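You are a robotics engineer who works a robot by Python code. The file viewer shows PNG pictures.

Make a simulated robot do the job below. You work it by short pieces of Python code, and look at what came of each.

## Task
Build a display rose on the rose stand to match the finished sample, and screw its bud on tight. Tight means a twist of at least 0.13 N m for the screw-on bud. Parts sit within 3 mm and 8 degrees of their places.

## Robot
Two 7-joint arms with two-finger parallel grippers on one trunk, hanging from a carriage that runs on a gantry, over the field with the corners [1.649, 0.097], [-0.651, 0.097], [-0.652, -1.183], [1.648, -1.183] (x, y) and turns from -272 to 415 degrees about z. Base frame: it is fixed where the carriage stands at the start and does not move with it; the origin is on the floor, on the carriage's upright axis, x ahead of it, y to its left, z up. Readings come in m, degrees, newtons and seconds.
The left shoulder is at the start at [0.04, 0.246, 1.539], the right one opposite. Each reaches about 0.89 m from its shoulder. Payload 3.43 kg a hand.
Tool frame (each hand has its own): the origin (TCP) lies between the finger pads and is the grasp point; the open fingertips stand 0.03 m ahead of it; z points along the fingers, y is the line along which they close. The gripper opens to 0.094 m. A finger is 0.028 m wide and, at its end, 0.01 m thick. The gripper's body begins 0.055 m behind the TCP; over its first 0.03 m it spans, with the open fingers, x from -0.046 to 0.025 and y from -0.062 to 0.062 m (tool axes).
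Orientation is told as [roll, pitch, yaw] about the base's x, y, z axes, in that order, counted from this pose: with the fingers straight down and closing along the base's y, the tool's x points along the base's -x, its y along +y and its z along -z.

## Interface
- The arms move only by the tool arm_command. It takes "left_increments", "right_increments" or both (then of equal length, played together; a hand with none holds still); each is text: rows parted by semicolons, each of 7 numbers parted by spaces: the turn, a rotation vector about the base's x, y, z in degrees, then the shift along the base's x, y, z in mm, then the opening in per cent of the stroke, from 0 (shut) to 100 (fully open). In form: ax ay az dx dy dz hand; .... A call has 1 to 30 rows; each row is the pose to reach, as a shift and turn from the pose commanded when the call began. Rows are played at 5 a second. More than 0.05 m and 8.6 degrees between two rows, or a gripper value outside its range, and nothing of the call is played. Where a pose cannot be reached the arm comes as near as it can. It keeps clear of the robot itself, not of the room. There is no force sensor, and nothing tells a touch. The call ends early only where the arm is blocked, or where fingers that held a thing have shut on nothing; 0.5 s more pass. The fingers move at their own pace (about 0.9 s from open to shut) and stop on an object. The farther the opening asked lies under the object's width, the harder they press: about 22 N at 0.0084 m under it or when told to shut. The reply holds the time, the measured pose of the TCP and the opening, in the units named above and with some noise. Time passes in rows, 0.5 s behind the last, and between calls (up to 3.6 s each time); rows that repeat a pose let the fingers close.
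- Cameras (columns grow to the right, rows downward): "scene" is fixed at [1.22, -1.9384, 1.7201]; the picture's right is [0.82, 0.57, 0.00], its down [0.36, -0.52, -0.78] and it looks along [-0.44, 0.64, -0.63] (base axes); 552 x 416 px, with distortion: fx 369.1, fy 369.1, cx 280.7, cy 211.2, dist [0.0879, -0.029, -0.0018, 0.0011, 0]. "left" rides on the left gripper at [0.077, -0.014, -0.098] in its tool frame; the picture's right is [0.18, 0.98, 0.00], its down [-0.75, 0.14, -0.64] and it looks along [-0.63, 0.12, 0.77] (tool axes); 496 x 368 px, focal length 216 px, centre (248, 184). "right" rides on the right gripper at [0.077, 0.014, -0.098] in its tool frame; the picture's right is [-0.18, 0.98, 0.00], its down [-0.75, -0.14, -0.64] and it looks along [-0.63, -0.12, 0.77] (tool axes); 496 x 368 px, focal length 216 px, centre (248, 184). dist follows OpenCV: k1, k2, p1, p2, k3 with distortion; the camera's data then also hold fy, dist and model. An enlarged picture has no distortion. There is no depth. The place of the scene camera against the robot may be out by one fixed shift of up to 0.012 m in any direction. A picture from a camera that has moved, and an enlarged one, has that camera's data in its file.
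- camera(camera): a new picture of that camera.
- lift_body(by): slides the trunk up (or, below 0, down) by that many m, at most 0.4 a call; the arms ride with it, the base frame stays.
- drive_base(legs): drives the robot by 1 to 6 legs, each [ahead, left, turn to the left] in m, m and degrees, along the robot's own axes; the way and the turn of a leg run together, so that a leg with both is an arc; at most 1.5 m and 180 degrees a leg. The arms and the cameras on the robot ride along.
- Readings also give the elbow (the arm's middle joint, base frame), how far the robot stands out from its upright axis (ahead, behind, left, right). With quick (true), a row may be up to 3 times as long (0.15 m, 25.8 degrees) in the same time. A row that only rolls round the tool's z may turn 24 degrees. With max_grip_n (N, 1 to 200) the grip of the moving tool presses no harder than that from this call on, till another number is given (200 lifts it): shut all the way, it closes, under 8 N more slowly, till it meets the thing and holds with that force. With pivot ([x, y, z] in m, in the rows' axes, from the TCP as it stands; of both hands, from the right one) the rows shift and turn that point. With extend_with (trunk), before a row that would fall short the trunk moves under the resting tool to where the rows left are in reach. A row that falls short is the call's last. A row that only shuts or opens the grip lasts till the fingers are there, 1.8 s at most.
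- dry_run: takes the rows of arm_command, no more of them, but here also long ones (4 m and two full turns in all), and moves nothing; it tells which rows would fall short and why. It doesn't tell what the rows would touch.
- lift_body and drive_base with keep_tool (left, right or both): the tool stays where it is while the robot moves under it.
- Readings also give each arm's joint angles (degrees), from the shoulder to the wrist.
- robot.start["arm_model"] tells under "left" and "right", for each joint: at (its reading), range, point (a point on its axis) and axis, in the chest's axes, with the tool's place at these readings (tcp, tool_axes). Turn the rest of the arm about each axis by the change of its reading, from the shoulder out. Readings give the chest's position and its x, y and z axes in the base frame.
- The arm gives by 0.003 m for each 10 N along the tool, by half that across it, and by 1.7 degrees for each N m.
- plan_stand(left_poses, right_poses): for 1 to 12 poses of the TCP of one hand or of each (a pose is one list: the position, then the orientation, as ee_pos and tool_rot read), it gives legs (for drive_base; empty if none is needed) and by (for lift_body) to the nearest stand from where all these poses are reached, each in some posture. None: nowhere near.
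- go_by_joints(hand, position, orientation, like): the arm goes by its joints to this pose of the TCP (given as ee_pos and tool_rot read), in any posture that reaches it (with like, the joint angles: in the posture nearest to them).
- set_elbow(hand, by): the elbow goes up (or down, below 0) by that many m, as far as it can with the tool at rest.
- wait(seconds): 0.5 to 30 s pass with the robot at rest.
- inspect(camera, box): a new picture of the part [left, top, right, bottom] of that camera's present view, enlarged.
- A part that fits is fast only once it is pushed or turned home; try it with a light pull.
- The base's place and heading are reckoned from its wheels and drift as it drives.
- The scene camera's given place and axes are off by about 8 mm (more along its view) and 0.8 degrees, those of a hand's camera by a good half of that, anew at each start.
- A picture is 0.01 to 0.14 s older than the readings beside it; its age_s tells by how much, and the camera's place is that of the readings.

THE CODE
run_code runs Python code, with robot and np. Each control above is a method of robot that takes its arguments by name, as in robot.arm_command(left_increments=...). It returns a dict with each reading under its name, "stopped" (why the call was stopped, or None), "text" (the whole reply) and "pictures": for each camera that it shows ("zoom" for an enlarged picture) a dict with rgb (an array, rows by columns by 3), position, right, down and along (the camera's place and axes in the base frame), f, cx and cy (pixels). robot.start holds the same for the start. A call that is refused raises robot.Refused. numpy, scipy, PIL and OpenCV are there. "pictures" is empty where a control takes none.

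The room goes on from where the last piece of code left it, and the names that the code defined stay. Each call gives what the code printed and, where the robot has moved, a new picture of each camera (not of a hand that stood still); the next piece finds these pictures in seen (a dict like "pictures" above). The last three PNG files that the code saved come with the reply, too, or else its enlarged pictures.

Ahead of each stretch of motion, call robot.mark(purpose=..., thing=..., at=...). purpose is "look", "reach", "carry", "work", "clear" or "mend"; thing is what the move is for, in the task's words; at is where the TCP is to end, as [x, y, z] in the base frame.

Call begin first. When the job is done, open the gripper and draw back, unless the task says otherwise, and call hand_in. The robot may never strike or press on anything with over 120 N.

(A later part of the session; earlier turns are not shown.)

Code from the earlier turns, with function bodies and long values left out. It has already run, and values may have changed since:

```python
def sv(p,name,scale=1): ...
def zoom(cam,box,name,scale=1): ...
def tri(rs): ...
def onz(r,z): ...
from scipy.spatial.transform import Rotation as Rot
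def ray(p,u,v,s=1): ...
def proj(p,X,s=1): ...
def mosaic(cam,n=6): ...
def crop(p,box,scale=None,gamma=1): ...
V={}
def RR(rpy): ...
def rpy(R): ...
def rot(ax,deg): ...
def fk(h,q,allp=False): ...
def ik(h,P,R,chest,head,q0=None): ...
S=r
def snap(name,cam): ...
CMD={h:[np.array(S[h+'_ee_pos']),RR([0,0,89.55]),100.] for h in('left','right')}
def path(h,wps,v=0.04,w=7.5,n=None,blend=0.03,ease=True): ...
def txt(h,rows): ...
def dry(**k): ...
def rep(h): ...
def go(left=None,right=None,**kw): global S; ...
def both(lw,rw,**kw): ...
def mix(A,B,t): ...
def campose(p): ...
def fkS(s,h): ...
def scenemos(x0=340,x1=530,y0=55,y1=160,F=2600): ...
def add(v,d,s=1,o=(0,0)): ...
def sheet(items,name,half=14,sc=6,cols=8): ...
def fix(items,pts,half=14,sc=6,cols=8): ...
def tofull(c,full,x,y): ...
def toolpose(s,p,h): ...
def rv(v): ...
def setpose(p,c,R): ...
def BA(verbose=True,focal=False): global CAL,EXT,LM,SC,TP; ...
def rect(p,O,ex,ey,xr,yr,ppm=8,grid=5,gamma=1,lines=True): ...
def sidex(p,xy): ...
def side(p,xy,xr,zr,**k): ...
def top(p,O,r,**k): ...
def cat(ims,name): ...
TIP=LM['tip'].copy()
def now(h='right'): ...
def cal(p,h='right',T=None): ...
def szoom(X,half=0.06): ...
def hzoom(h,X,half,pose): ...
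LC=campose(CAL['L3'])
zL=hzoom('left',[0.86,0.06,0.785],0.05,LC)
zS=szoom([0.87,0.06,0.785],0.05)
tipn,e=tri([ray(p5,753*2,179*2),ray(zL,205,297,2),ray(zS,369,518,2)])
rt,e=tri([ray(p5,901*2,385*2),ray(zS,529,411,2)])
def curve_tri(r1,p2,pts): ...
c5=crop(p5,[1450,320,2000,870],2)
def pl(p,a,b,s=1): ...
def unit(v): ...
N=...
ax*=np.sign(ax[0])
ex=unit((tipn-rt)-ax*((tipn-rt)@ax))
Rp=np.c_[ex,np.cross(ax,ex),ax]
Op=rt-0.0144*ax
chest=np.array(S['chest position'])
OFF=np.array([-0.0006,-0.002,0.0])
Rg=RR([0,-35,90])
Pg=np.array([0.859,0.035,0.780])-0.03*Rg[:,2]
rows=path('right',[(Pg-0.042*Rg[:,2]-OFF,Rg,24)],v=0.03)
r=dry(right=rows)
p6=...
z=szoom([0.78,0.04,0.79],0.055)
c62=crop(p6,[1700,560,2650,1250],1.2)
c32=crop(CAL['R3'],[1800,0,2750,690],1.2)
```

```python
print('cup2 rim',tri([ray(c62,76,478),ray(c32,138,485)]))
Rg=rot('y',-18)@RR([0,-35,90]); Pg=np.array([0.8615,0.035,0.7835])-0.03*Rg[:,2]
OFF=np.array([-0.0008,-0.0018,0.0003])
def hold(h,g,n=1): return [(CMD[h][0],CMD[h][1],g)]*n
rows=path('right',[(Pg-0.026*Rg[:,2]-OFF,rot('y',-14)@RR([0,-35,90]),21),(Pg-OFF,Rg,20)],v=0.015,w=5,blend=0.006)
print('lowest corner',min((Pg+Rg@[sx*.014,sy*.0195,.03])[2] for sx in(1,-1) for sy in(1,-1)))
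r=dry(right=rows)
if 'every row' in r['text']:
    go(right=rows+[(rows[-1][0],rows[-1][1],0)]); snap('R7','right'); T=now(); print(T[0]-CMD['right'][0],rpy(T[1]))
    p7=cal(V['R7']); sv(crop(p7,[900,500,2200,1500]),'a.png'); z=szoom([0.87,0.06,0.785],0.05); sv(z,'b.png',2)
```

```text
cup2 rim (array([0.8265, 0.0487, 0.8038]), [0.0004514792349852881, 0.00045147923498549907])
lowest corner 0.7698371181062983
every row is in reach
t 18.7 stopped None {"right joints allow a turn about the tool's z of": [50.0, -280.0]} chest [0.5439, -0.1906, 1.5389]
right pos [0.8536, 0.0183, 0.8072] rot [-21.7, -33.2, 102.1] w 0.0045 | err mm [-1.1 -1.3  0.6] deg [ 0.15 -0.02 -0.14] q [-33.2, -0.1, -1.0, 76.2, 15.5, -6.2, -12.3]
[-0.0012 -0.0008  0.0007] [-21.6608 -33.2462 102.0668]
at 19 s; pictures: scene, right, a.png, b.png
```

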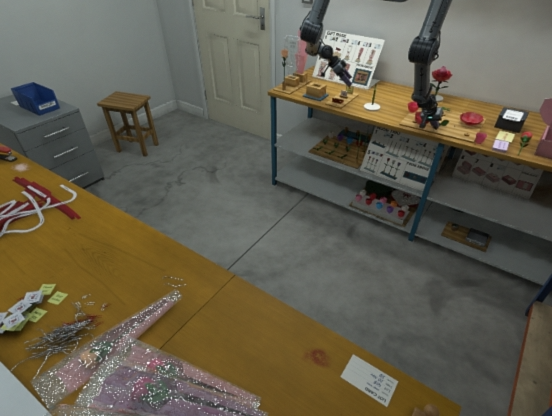

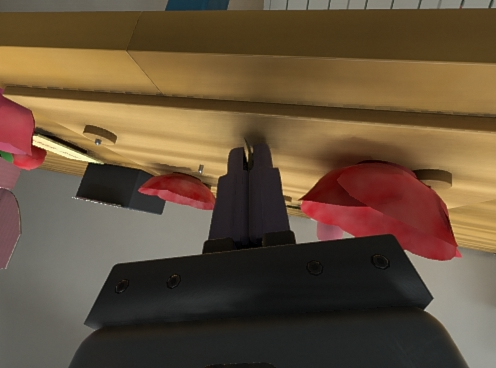

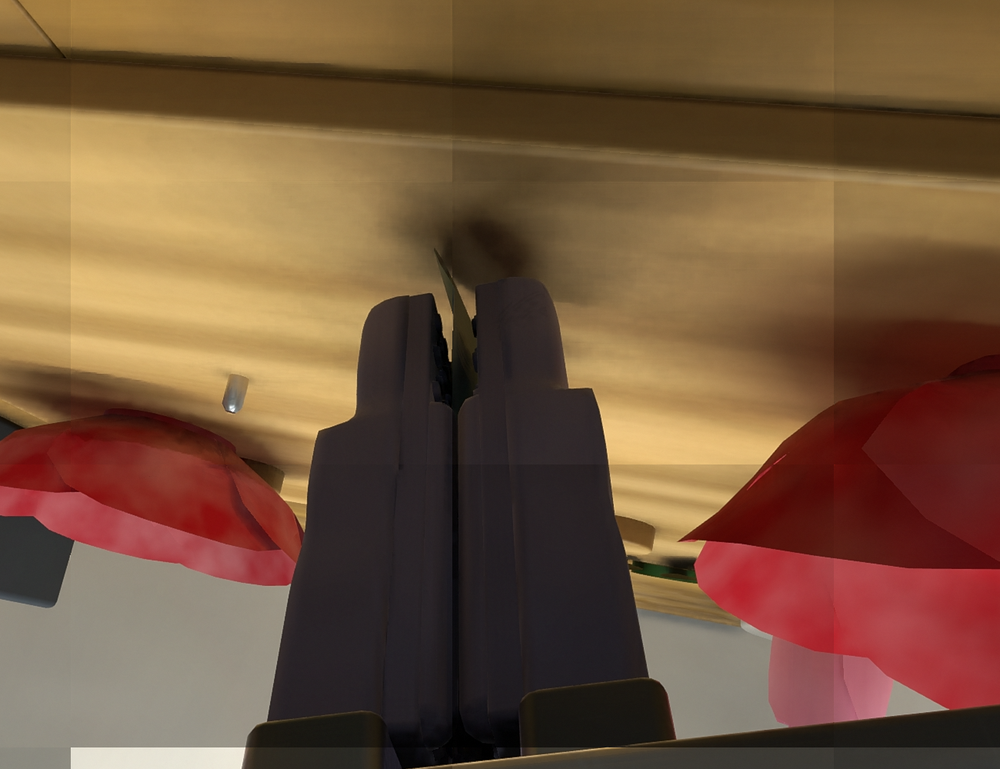

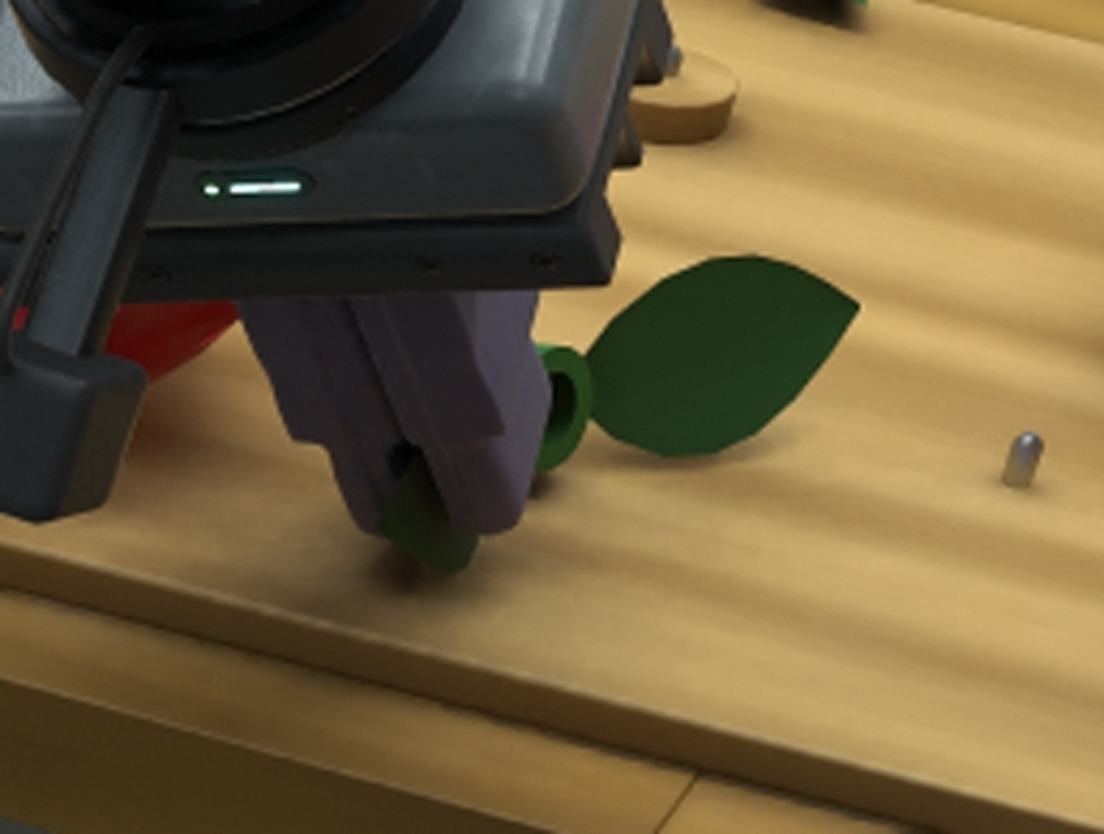

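```python
T=now()
Q=rot('z',-5); piv=np.array([0.8605,0.028,0.785])
Op2=Q@(Op-piv)+piv; Rp2=Q@Rp
HP=(T[1].T@(Op2-T[0]),T[1].T@Rp2)   # part in tool
def toolfor(HP,O,R=np.eye(3)):
    Rt=R@HP[1].T; return np.array(O)-Rt@HP[0],Rt
Pf,Rf=toolfor(HP,np.r_[TIP[:2],0.925]); print(Pf,Rf)
P=CMD['right'][0]
rows=path('right',[(P+[0,0,0.09],None,None),(np.array([0.60,0.07,0.965]),mix(CMD['right'],(Pf,Rf),0.85)[1],None),(Pf-OFF,Rf,None)],v=0.035,w=7)
print(len(rows)); 
for P_,R_,g in rows: print(P_,(P_+R_@HP[0]).round(3),(P_+R_@(HP[0]+HP[1]@[-0.064,0,0.028])).round(3),(P_+R_@EXT['right'][0]).round(3))
r=dry(right=rows)
```

```text
[0.5127 0.0925 0.9545] [[ 0.6771  0.388  -0.6253]
 [ 0.6913 -0.044   0.7212]
 [ 0.2523 -0.9206 -0.2981]]
23
[0.8547 0.0196 0.82  ] [0.857 0.072 0.789] [0.907 0.12  0.8  ] [ 0.832 -0.106  0.844]
[0.8547 0.0196 0.8469] [0.857 0.072 0.816] [0.907 0.12  0.827] [ 0.832 -0.106  0.871]
[0.8539 0.0197 0.8791] [0.856 0.072 0.848] [0.906 0.12  0.859] [ 0.832 -0.106  0.903]
[0.8457 0.0214 0.8977] [0.846 0.074 0.868] [0.893 0.125 0.882] [ 0.829 -0.105  0.918]
[0.8303 0.0244 0.9031] [0.828 0.079 0.876] [0.869 0.132 0.894] [ 0.824 -0.104  0.918]
[0.8143 0.0276 0.9074] [0.809 0.082 0.882] [0.843 0.138 0.904] [ 0.819 -0.101  0.917]
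[0.7983 0.0308 0.9117] [0.789 0.086 0.888] [0.817 0.144 0.915] [ 0.814 -0.098  0.917]
[0.7823 0.0339 0.916 ] [0.769 0.089 0.894] [0.79  0.148 0.924] [ 0.81  -0.093  0.918]
[0.7663 0.0371 0.9203] [0.75  0.092 0.899] [0.763 0.151 0.933] [ 0.805 -0.086  0.919]
[0.7503 0.0403 0.9246] [0.73  0.094 0.904] [0.736 0.153 0.942] [ 0.8   -0.079  0.921]
[0.7343 0.0434 0.9289] [0.71  0.096 0.91 ] [0.709 0.153 0.949] [ 0.795 -0.071  0.924]
[0.7183 0.0466 0.9332] [0.691 0.097 0.914] [0.681 0.153 0.956] [ 0.79  -0.061  0.928]
[0.7023 0.0498 0.9375] [0.671 0.099 0.919] [0.654 0.151 0.962] [ 0.784 -0.051  0.933]
[0.6863 0.0529 0.9418] [0.652 0.1   0.923] [0.628 0.148 0.967] [ 0.777 -0.04   0.939]
[0.6703 0.0561 0.9461] [0.633 0.1   0.927] [0.602 0.145 0.971] [ 0.769 -0.028  0.945]
[0.6543 0.0593 0.9504] [0.614 0.101 0.93 ] [0.577 0.14  0.974] [ 0.76  -0.015  0.953]
[0.6383 0.0624 0.9547] [0.596 0.101 0.934] [0.552 0.135 0.976] [ 0.75  -0.002  0.961]
[0.6223 0.0656 0.959 ] [0.578 0.101 0.937] [0.529 0.129 0.978] [0.739 0.011 0.97 ]
[0.6053 0.0691 0.9627] [0.559 0.101 0.939] [0.505 0.123 0.978] [0.726 0.025 0.979]
[0.581  0.0754 0.9625] [0.534 0.104 0.937] [0.476 0.119 0.973] [0.704 0.042 0.985]
[0.5505 0.0839 0.9588] [0.502 0.109 0.932] [0.441 0.118 0.964] [0.675 0.061 0.988]
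[0.5258 0.0908 0.9558] [0.477 0.114 0.927] [0.414 0.116 0.957] [0.65  0.076 0.99 ]
[0.5135 0.0943 0.9542] [0.465 0.116 0.925] [0.401 0.116 0.953] [0.637 0.083 0.992]
every row is in reach
at 19 s; pictures: scene
```

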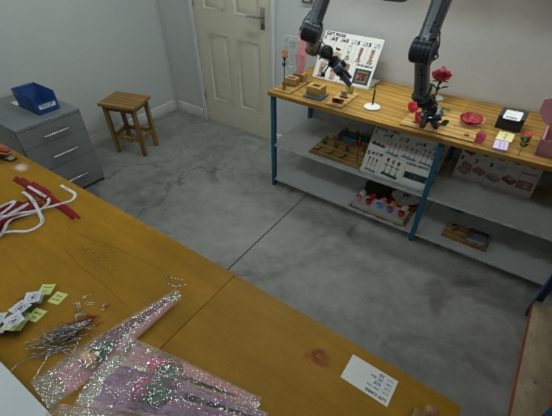

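```python
robot.mark(purpose='carry',thing='leaf piece',at=(Pf-[0,0,0.105]).tolist())
go(right=rows)
def views(zc,half=0.05,xr=(-40,40),ppm=10,grid=5,name='a.png',gamma=0.7,zr=None,xy=None):
    global zL,zS
    xy=TIP if xy is None else xy
    X=np.r_[xy[:2],zc]; zL=hzoom('left',X,half,LC); zS=szoom(X,max(half,0.05))
    zr=zr or (zc*1000-half*900,zc*1000+half*900)
    cat([side(zL,xy,xr,zr,ppm=ppm,grid=grid,gamma=gamma),side(zS,xy,xr,zr,ppm=ppm,grid=grid,gamma=gamma)],name)
views(0.93,0.07,(-75,75),5.5,10)
views(0.92,0.03,(-20,20),18,2,'b.png')
```

```text
t 23.8 stopped None {"right joints allow a turn about the tool's z of": [180.0, -120.0]} chest [0.5439, -0.1907, 1.5389]
right pos [0.5127, 0.0925, 0.9548] rot [-72.2, 14.6, -134.4] w 0.0045 | err mm [-0.8 -1.8  0.6] deg [0.08 0.11 0.04] q [-16.0, 17.2, -52.3, 83.6, 13.2, 12.2, -101.2]
at 24 s; pictures: scene, right, a.png, b.png
```

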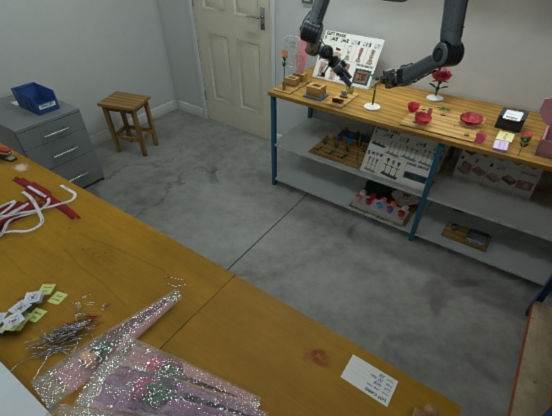

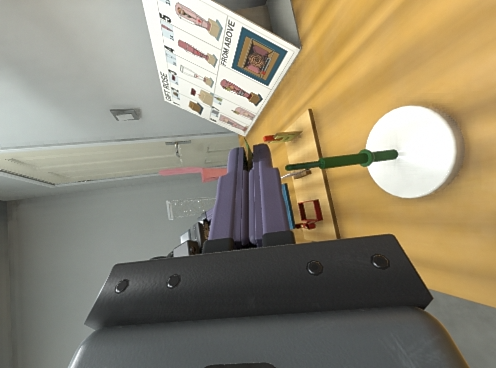

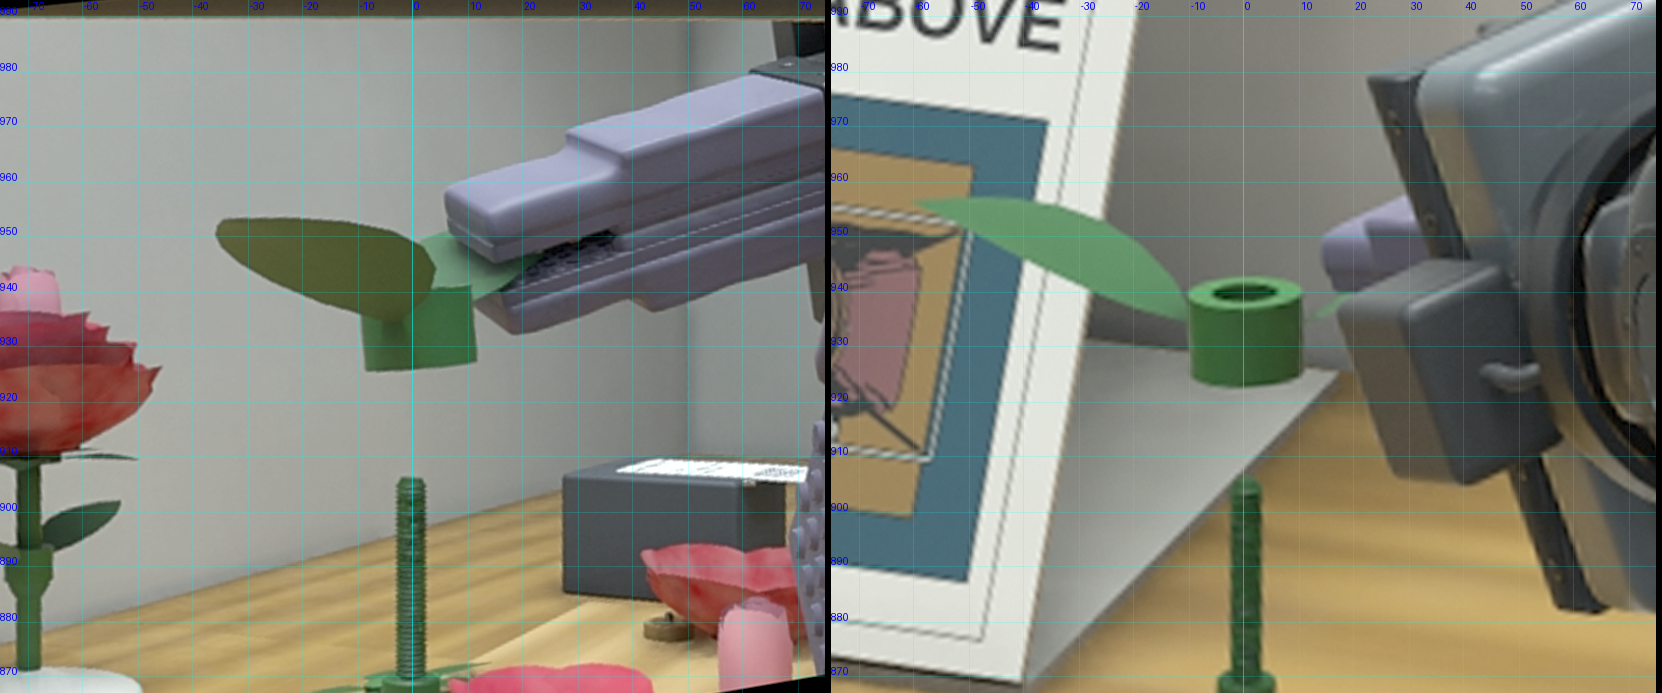

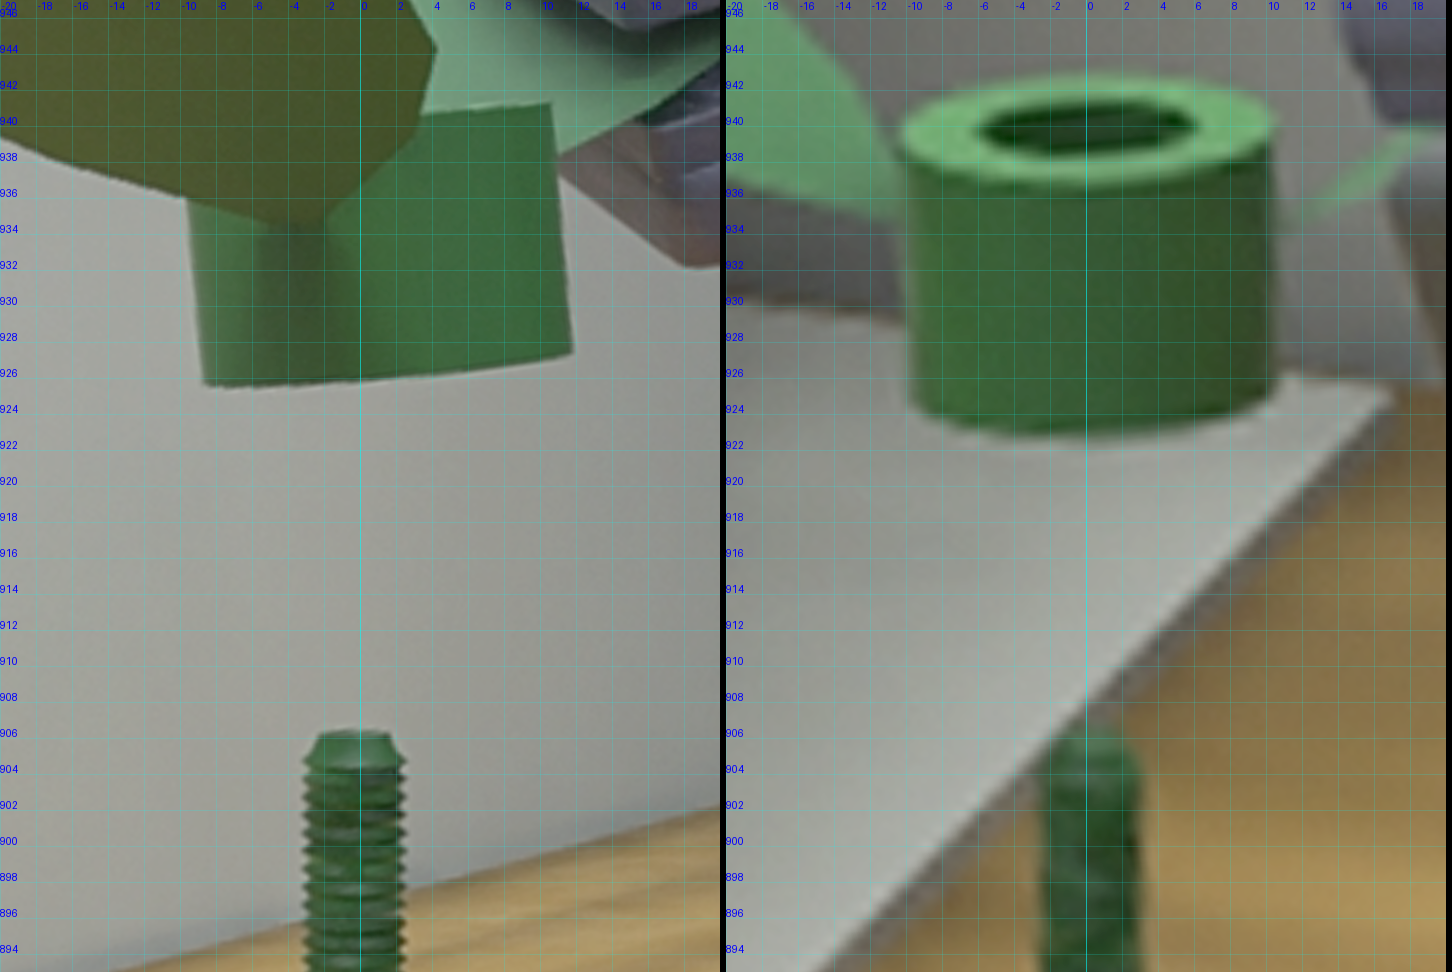

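```python
EL=sidex(CAL['L3'],TIP); ES=sidex(CAL['S'],TIP)
def xy2(l,s): return np.r_[np.linalg.solve(np.array([EL[:2],ES[:2]]),[l,s]),0]
def axis2(tl,ts): return unit(xy2(np.tan(np.radians(tl)),np.tan(np.radians(ts)))+[0,0,1])
def upright(a):
    c=np.cross(a,[0,0,1]); return Rot.from_rotvec(c/max(np.linalg.norm(c),1e-9)*np.arccos(np.clip(a[2],-1,1))).as_matrix()
def place(O,Q,O2):
    """command pose that turns the held part by Q about its point O and puts that point at O2"""
    P,R,_=CMD['right']; return (Q@(P+OFF-O)+O2-OFF,Q@R,None)
OFF=np.array([-0.0008,-0.0016,0.0005])
O=np.r_[TIP[:2],0.9257]+xy2(1.9,0.2)/1000; Q=upright(axis2(-5,-1.5))
AX=lambda z: np.r_[TIP[:2],z]
rows=path('right',[place(O,Q,AX(0.910)),place(O,Q,AX(0.874))],v=0.015,w=3,blend=0.005)
go(right=rows)
views(0.882,0.03,(-20,20),18,2,'b.png')
```

```text
t 25.3 stopped None {"right joints allow a turn about the tool's z of": [180.0, -130.0]} chest [0.5439, -0.1906, 1.5389]
right pos [0.5133, 0.0932, 0.8998] rot [-77.1, 15.4, -135.7] w 0.0045 | err mm [-0.8 -0.9  1.3] deg [-0.04 -0.2   0.01] q [-11.4, 10.2, -52.1, 63.0, 13.5, 29.2, -99.4]
at 25 s; pictures: scene, right, b.png
```

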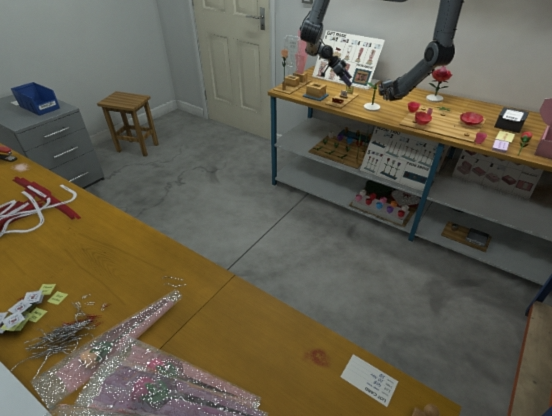

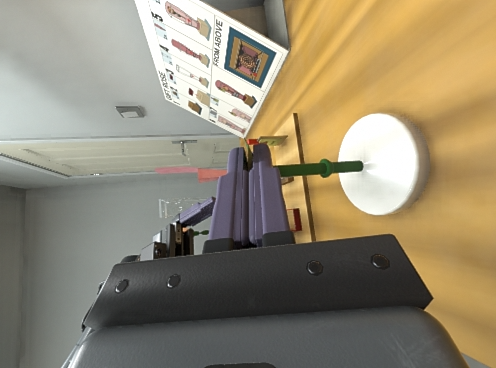

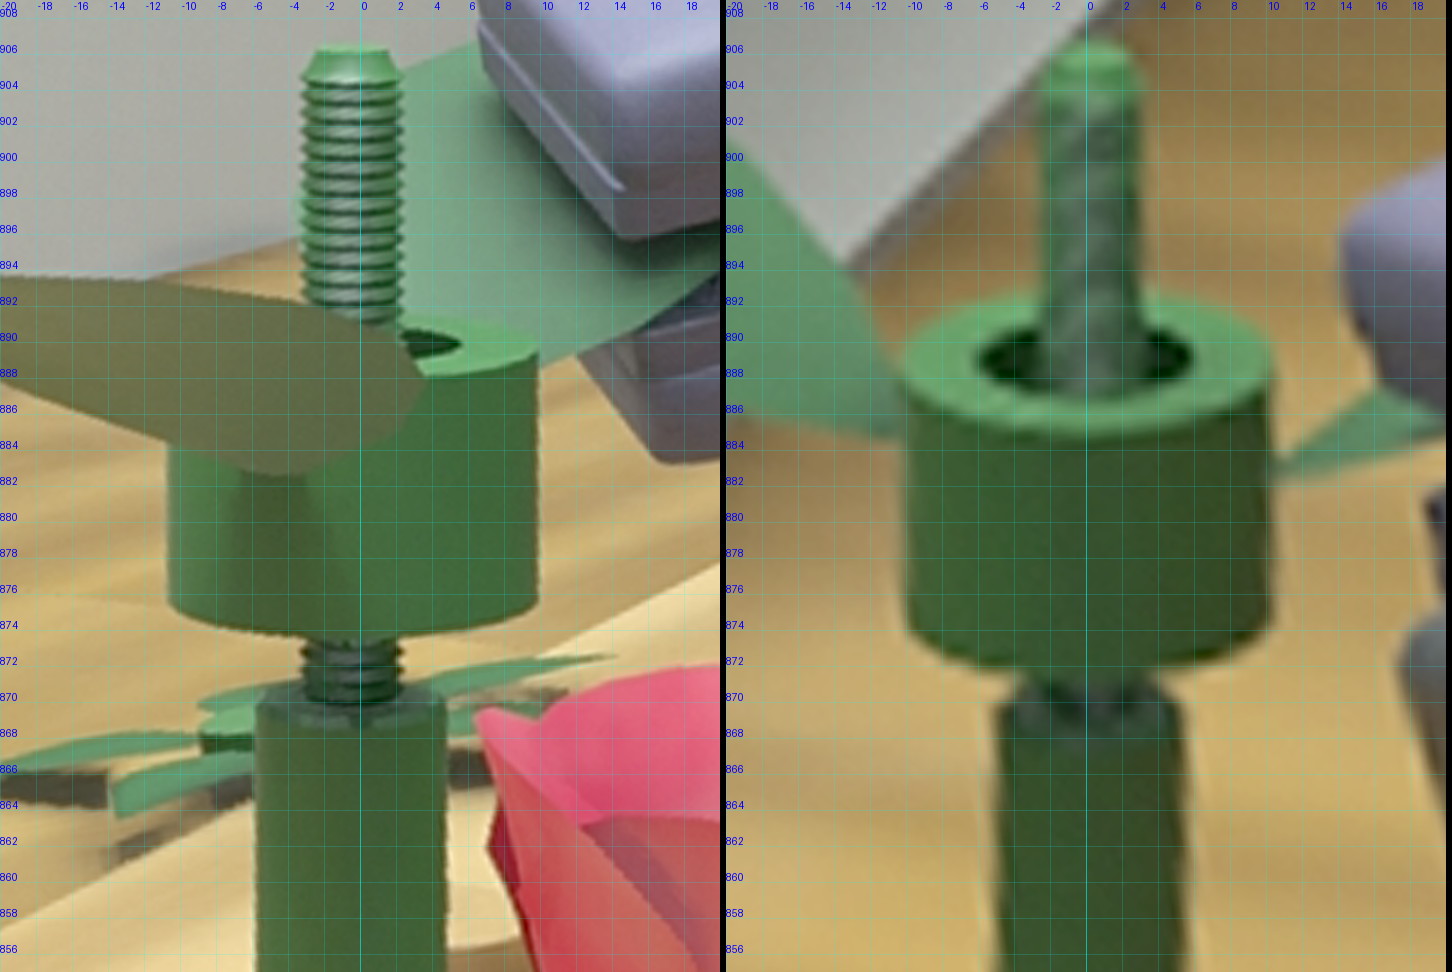

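```python
P=CMD['right'][0]
rows=path('right',[(P+[0.0001,0,-0.0562],None,None)],v=0.012)
r=dry(right=rows)
if 'every row' in r['text']:
    go(right=rows)
    views(0.83,0.035,(-28,28),14,2,'b.png')
```

```text
every row is in reach
t 27.0 stopped None {"right joints allow a turn about the tool's z of": [320.0, -100.0]} chest [0.544, -0.1905, 1.539]
right pos [0.5144, 0.0937, 0.8449] rot [-77.5, 15.4, -135.7] w 0.0045 | err mm [ 0.2 -0.4  2.6] deg [0.24 0.07 0.11] q [-4.4, 0.2, -50.1, 36.9, 12.7, 43.8, -98.2]
at 27 s; pictures: scene, right, b.png
```

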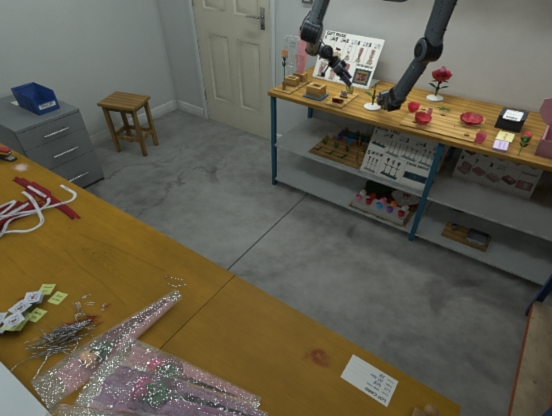

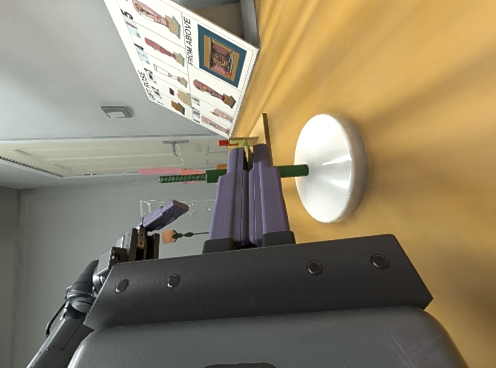

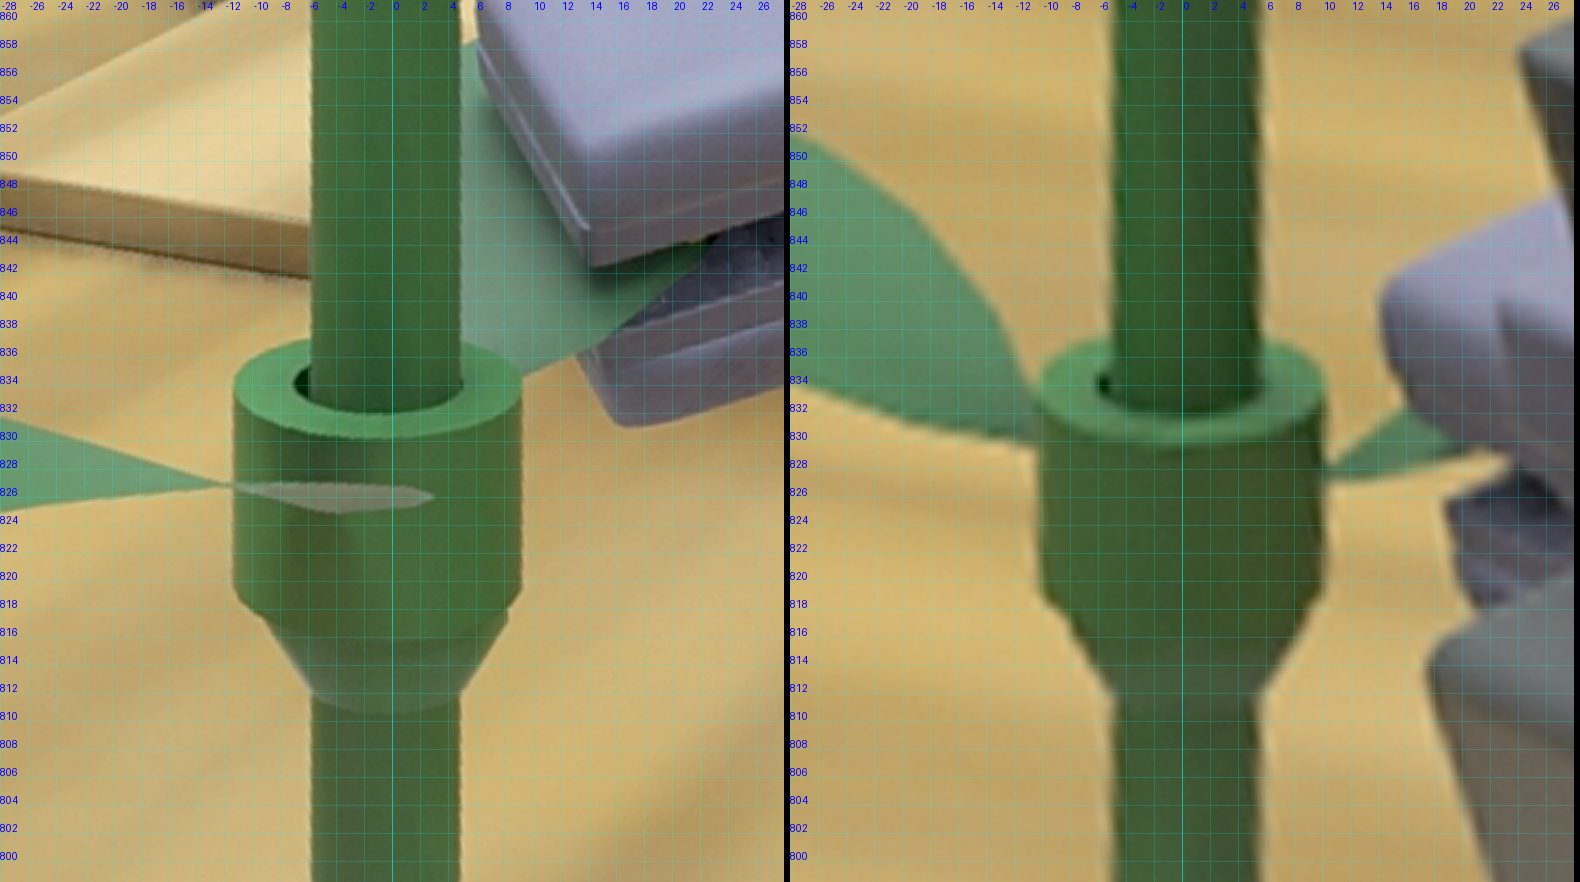

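```python
C5=np.array([LM['c%d'%i] for i in range(5)]); cc=C5.mean(0); n=np.linalg.svd(C5-cc)[2][-1]; n*=np.sign(n[2]); e1=unit(LM['c1']-cc); e2=np.cross(n,e1)
print(cc,n,e1,np.linalg.norm(C5-cc,axis=1),(C5-cc)@n)
hole,e=tri([ray(CAL['R2'],881.5*2,419.5*2),ray(CAL['R3'],1329.5*2,511*2),ray(CAL['L0'],661*2,637*2)]); print(hole,e,(hole-cc)@n)
cat([rect(CAL['R2'],cc+n*0.002,e1,e2,(-55,55),(-55,55),ppm=8),rect(CAL['L0'],cc+n*0.002,e1,e2,(-55,55),(-55,55),ppm=8)],'a.png')
z=szoom(cc,0.05); sv(z,'b.png',2); print([proj(z,c,2).round() for c in C5])
```

```text
[0.8226 0.3071 0.7689] [-0.0014  0.1753  0.9845] [-0.2995 -0.9388  0.1702] [0.0506 0.0508 0.0507 0.0509 0.0505] [-0.0003  0.0002  0.     -0.0002  0.0003]
[0.8225 0.3074 0.7719] [0.00029045199875475685, 0.00024221131945914606, 0.000521485160611184] 0.003017482926910597
[array([276., 352.]), array([403., 444.]), array([744., 502.]), array([815., 442.]), array([527., 347.])]
at 27 s; pictures: a.png, b.png
```

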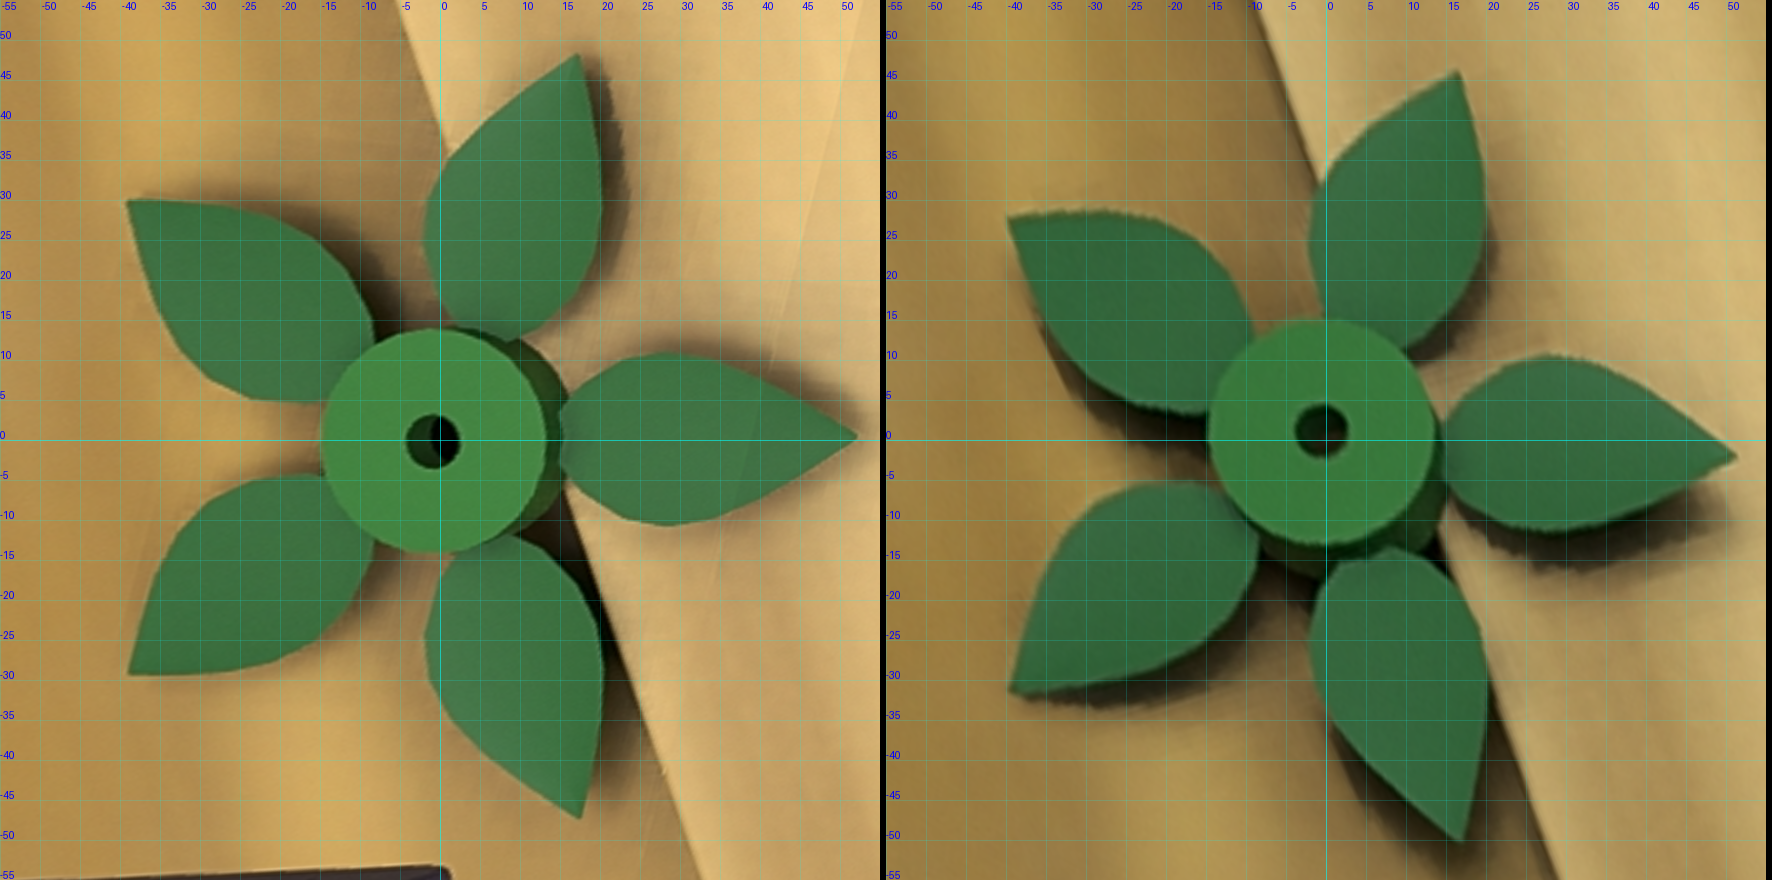

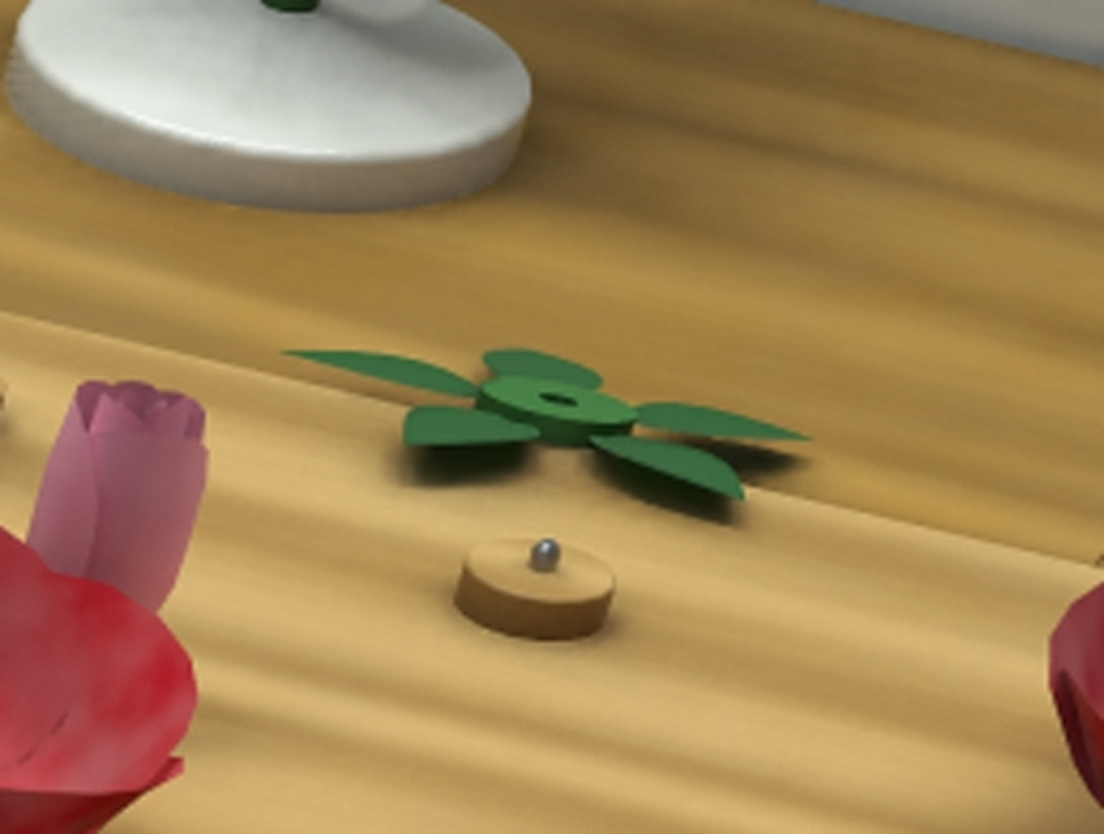

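```python
P,R,_=CMD['right']
yawc=np.degrees(np.arctan2(-e1[1],-e1[0])); Gc=cc+e1*0.036; Gc[2]=0.7995; Rc=RR([0,0,yawc]); print(Gc,yawc)
back=P-0.05*R[:,2]
rows1=hold('right',17)+path('right',[(None,None,17),(back,None,17)],v=0.022,blend=0)
rows1=[(a,b,17) for a,b,c in rows1]
r=dry(right=rows1)
robot.mark(purpose='clear',thing='leaf piece',at=back.tolist())
go(right=rows1)
views(0.84,0.07,(-75,75),5.5,10,'b.png')
rows=path('right',[(back+[0.03,-0.01,0.07],mix(CMD['right'],(Gc,Rc),0.1)[1],20),(Gc+[-0.02,-0.025,0.115],Rc,30),(Gc+[0,0,0.035]-OFF,Rc,30)],v=0.035,w=7.5)
for P_,R_,g in rows: print(P_,(P_+R_@EXT['right'][0]).round(3))
r=dry(right=rows)
```

```text
[0.8118 0.2733 0.7995] 72.3031715657641
every row is in reach
t 29.0 stopped None {"right joints allow a turn about the tool's z of": [350.0, -130.0]} chest [0.5438, -0.1906, 1.5389]
right pos [0.5462, 0.0557, 0.8533] rot [-77.3, 15.2, -135.7] w 0.0154 | err mm [ 0.1 -1.4  0.4] deg [-0.04  0.08  0.06] q [-11.2, 7.8, -51.3, 49.0, 14.4, 41.5, -97.7]
[0.5514 0.0554 0.8652] [0.677 0.038 0.893]
[0.562  0.0518 0.8898] [0.687 0.025 0.913]
[0.5746 0.0501 0.9149] [0.697 0.012 0.933]
[0.5858 0.0562 0.9225] [0.705 0.008 0.937]
[0.5963 0.066  0.9221] [0.711 0.007 0.934]
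[0.6068 0.0757 0.9217] [0.715 0.006 0.931]
[0.6173 0.0855 0.9213] [0.719 0.006 0.93 ]
[0.6278 0.0953 0.9209] [0.721 0.006 0.93 ]
[0.6383 0.1051 0.9205] [0.723 0.008 0.93 ]
[0.6487 0.1148 0.9201] [0.724 0.01  0.931]
[0.6592 0.1246 0.9197] [0.725 0.014 0.934]
[0.6697 0.1344 0.9193] [0.725 0.019 0.937]
[0.6802 0.1442 0.9189] [0.725 0.025 0.941]
[0.6907 0.154  0.9184] [0.724 0.032 0.946]
[0.7012 0.1637 0.918 ] [0.724 0.041 0.952]
[0.7116 0.1735 0.9176] [0.725 0.051 0.958]
[0.7221 0.1833 0.9172] [0.725 0.063 0.964]
[0.7326 0.1931 0.9168] [0.727 0.076 0.971]
[0.7431 0.2028 0.9164] [0.729 0.09  0.978]
[0.7536 0.2126 0.916 ] [0.732 0.106 0.986]
[0.7641 0.2224 0.9156] [0.736 0.122 0.993]
[0.7746 0.2322 0.9152] [0.741 0.14  1.   ]
[0.785  0.242  0.9143] [0.748 0.159 1.006]
[0.7945 0.252  0.9009] [0.755 0.174 0.997]
[0.8028 0.2624 0.8718] [0.764 0.185 0.968]
[0.8093 0.2707 0.8466] [0.77  0.194 0.943]
[0.8126 0.2749 0.834 ] [0.773 0.198 0.93 ]
every row is in reach
at 29 s; pictures: scene, right, b.png
```

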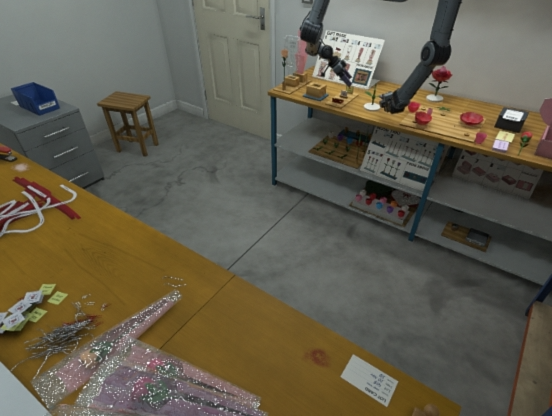

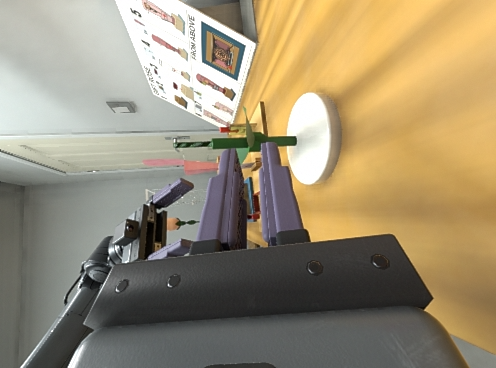

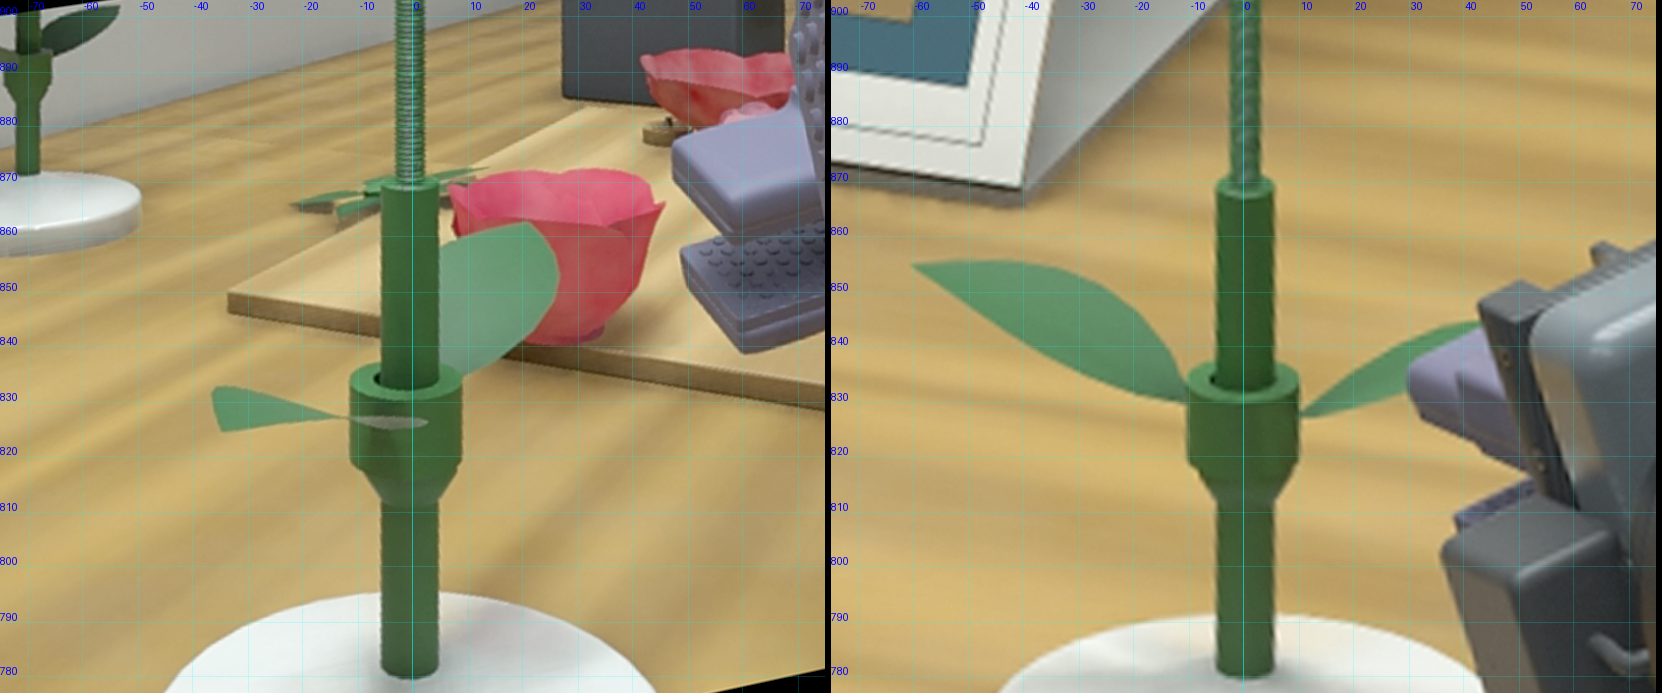

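```python
def tri2(l,zl,s,zs_,dl=-0.4,dzl=0.7,ds=0.25):
    a=AX((zl-dzl)/1000)+EL*(l-dl)/1000; b=AX(zs_/1000)+ES*(s-ds)/1000
    X,e=tri([(LC[0],unit(a-LC[0])),(SC[0],unit(b-SC[0]))]); d=(X-AX(0))*1000
    return d.round(2),round(np.degrees(np.arctan2(d[1],d[0])),1),round(e[0]*2000,2)
print('leaf tip',tri2(-36,832.8,-60.5,855))
robot.mark(purpose='reach',thing='calyx',at=Gc.tolist())
go(right=rows); snap('R8','right'); T=now(); print(T[0]-CMD['right'][0],rpy(T[1]))
p8=cal(V['R8']); sv(crop(p8,[0,0,2976,1600],0.5),'a.png')
def pred(v,p,keys=None):
    out=[]
    for k in (keys or LM):
        if (LM[k]-p['position'])@p['along']<=0: continue
        uv=proj(p,LM[k])
        if 10<uv[0]<2966 and 10<uv[1]<2198: out.append((v,k,uv))
    return out
it=pred('R8',p8,['c0','c1','c2','c3','c4','p1','p2','D','C','sl0','sl1','lb0']); sheet(it,'b.png')
```

```text
leaf tip (array([-63.77,  -1.92, 850.26]), np.float64(-178.3), 6.16)
t 34.8 stopped None {"right joints allow a turn about the tool's z of": [300.0, -330.0]} chest [0.5451, -0.1899, 1.5381]
right pos [0.8105, 0.2734, 0.8343] rot [0.1, -0.1, 72.5] w 0.0272 | err mm [-2.1 -1.5  0.3] deg [0.13 0.07 0.2 ] q [20.0, -8.4, 18.1, 42.5, 25.4, -56.7, -19.2]
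[-0.0015 -0.0006 -0.0001] [ 0.0989 -0.0866 72.4403]
at 35 s; pictures: scene, right, a.png, b.png
```

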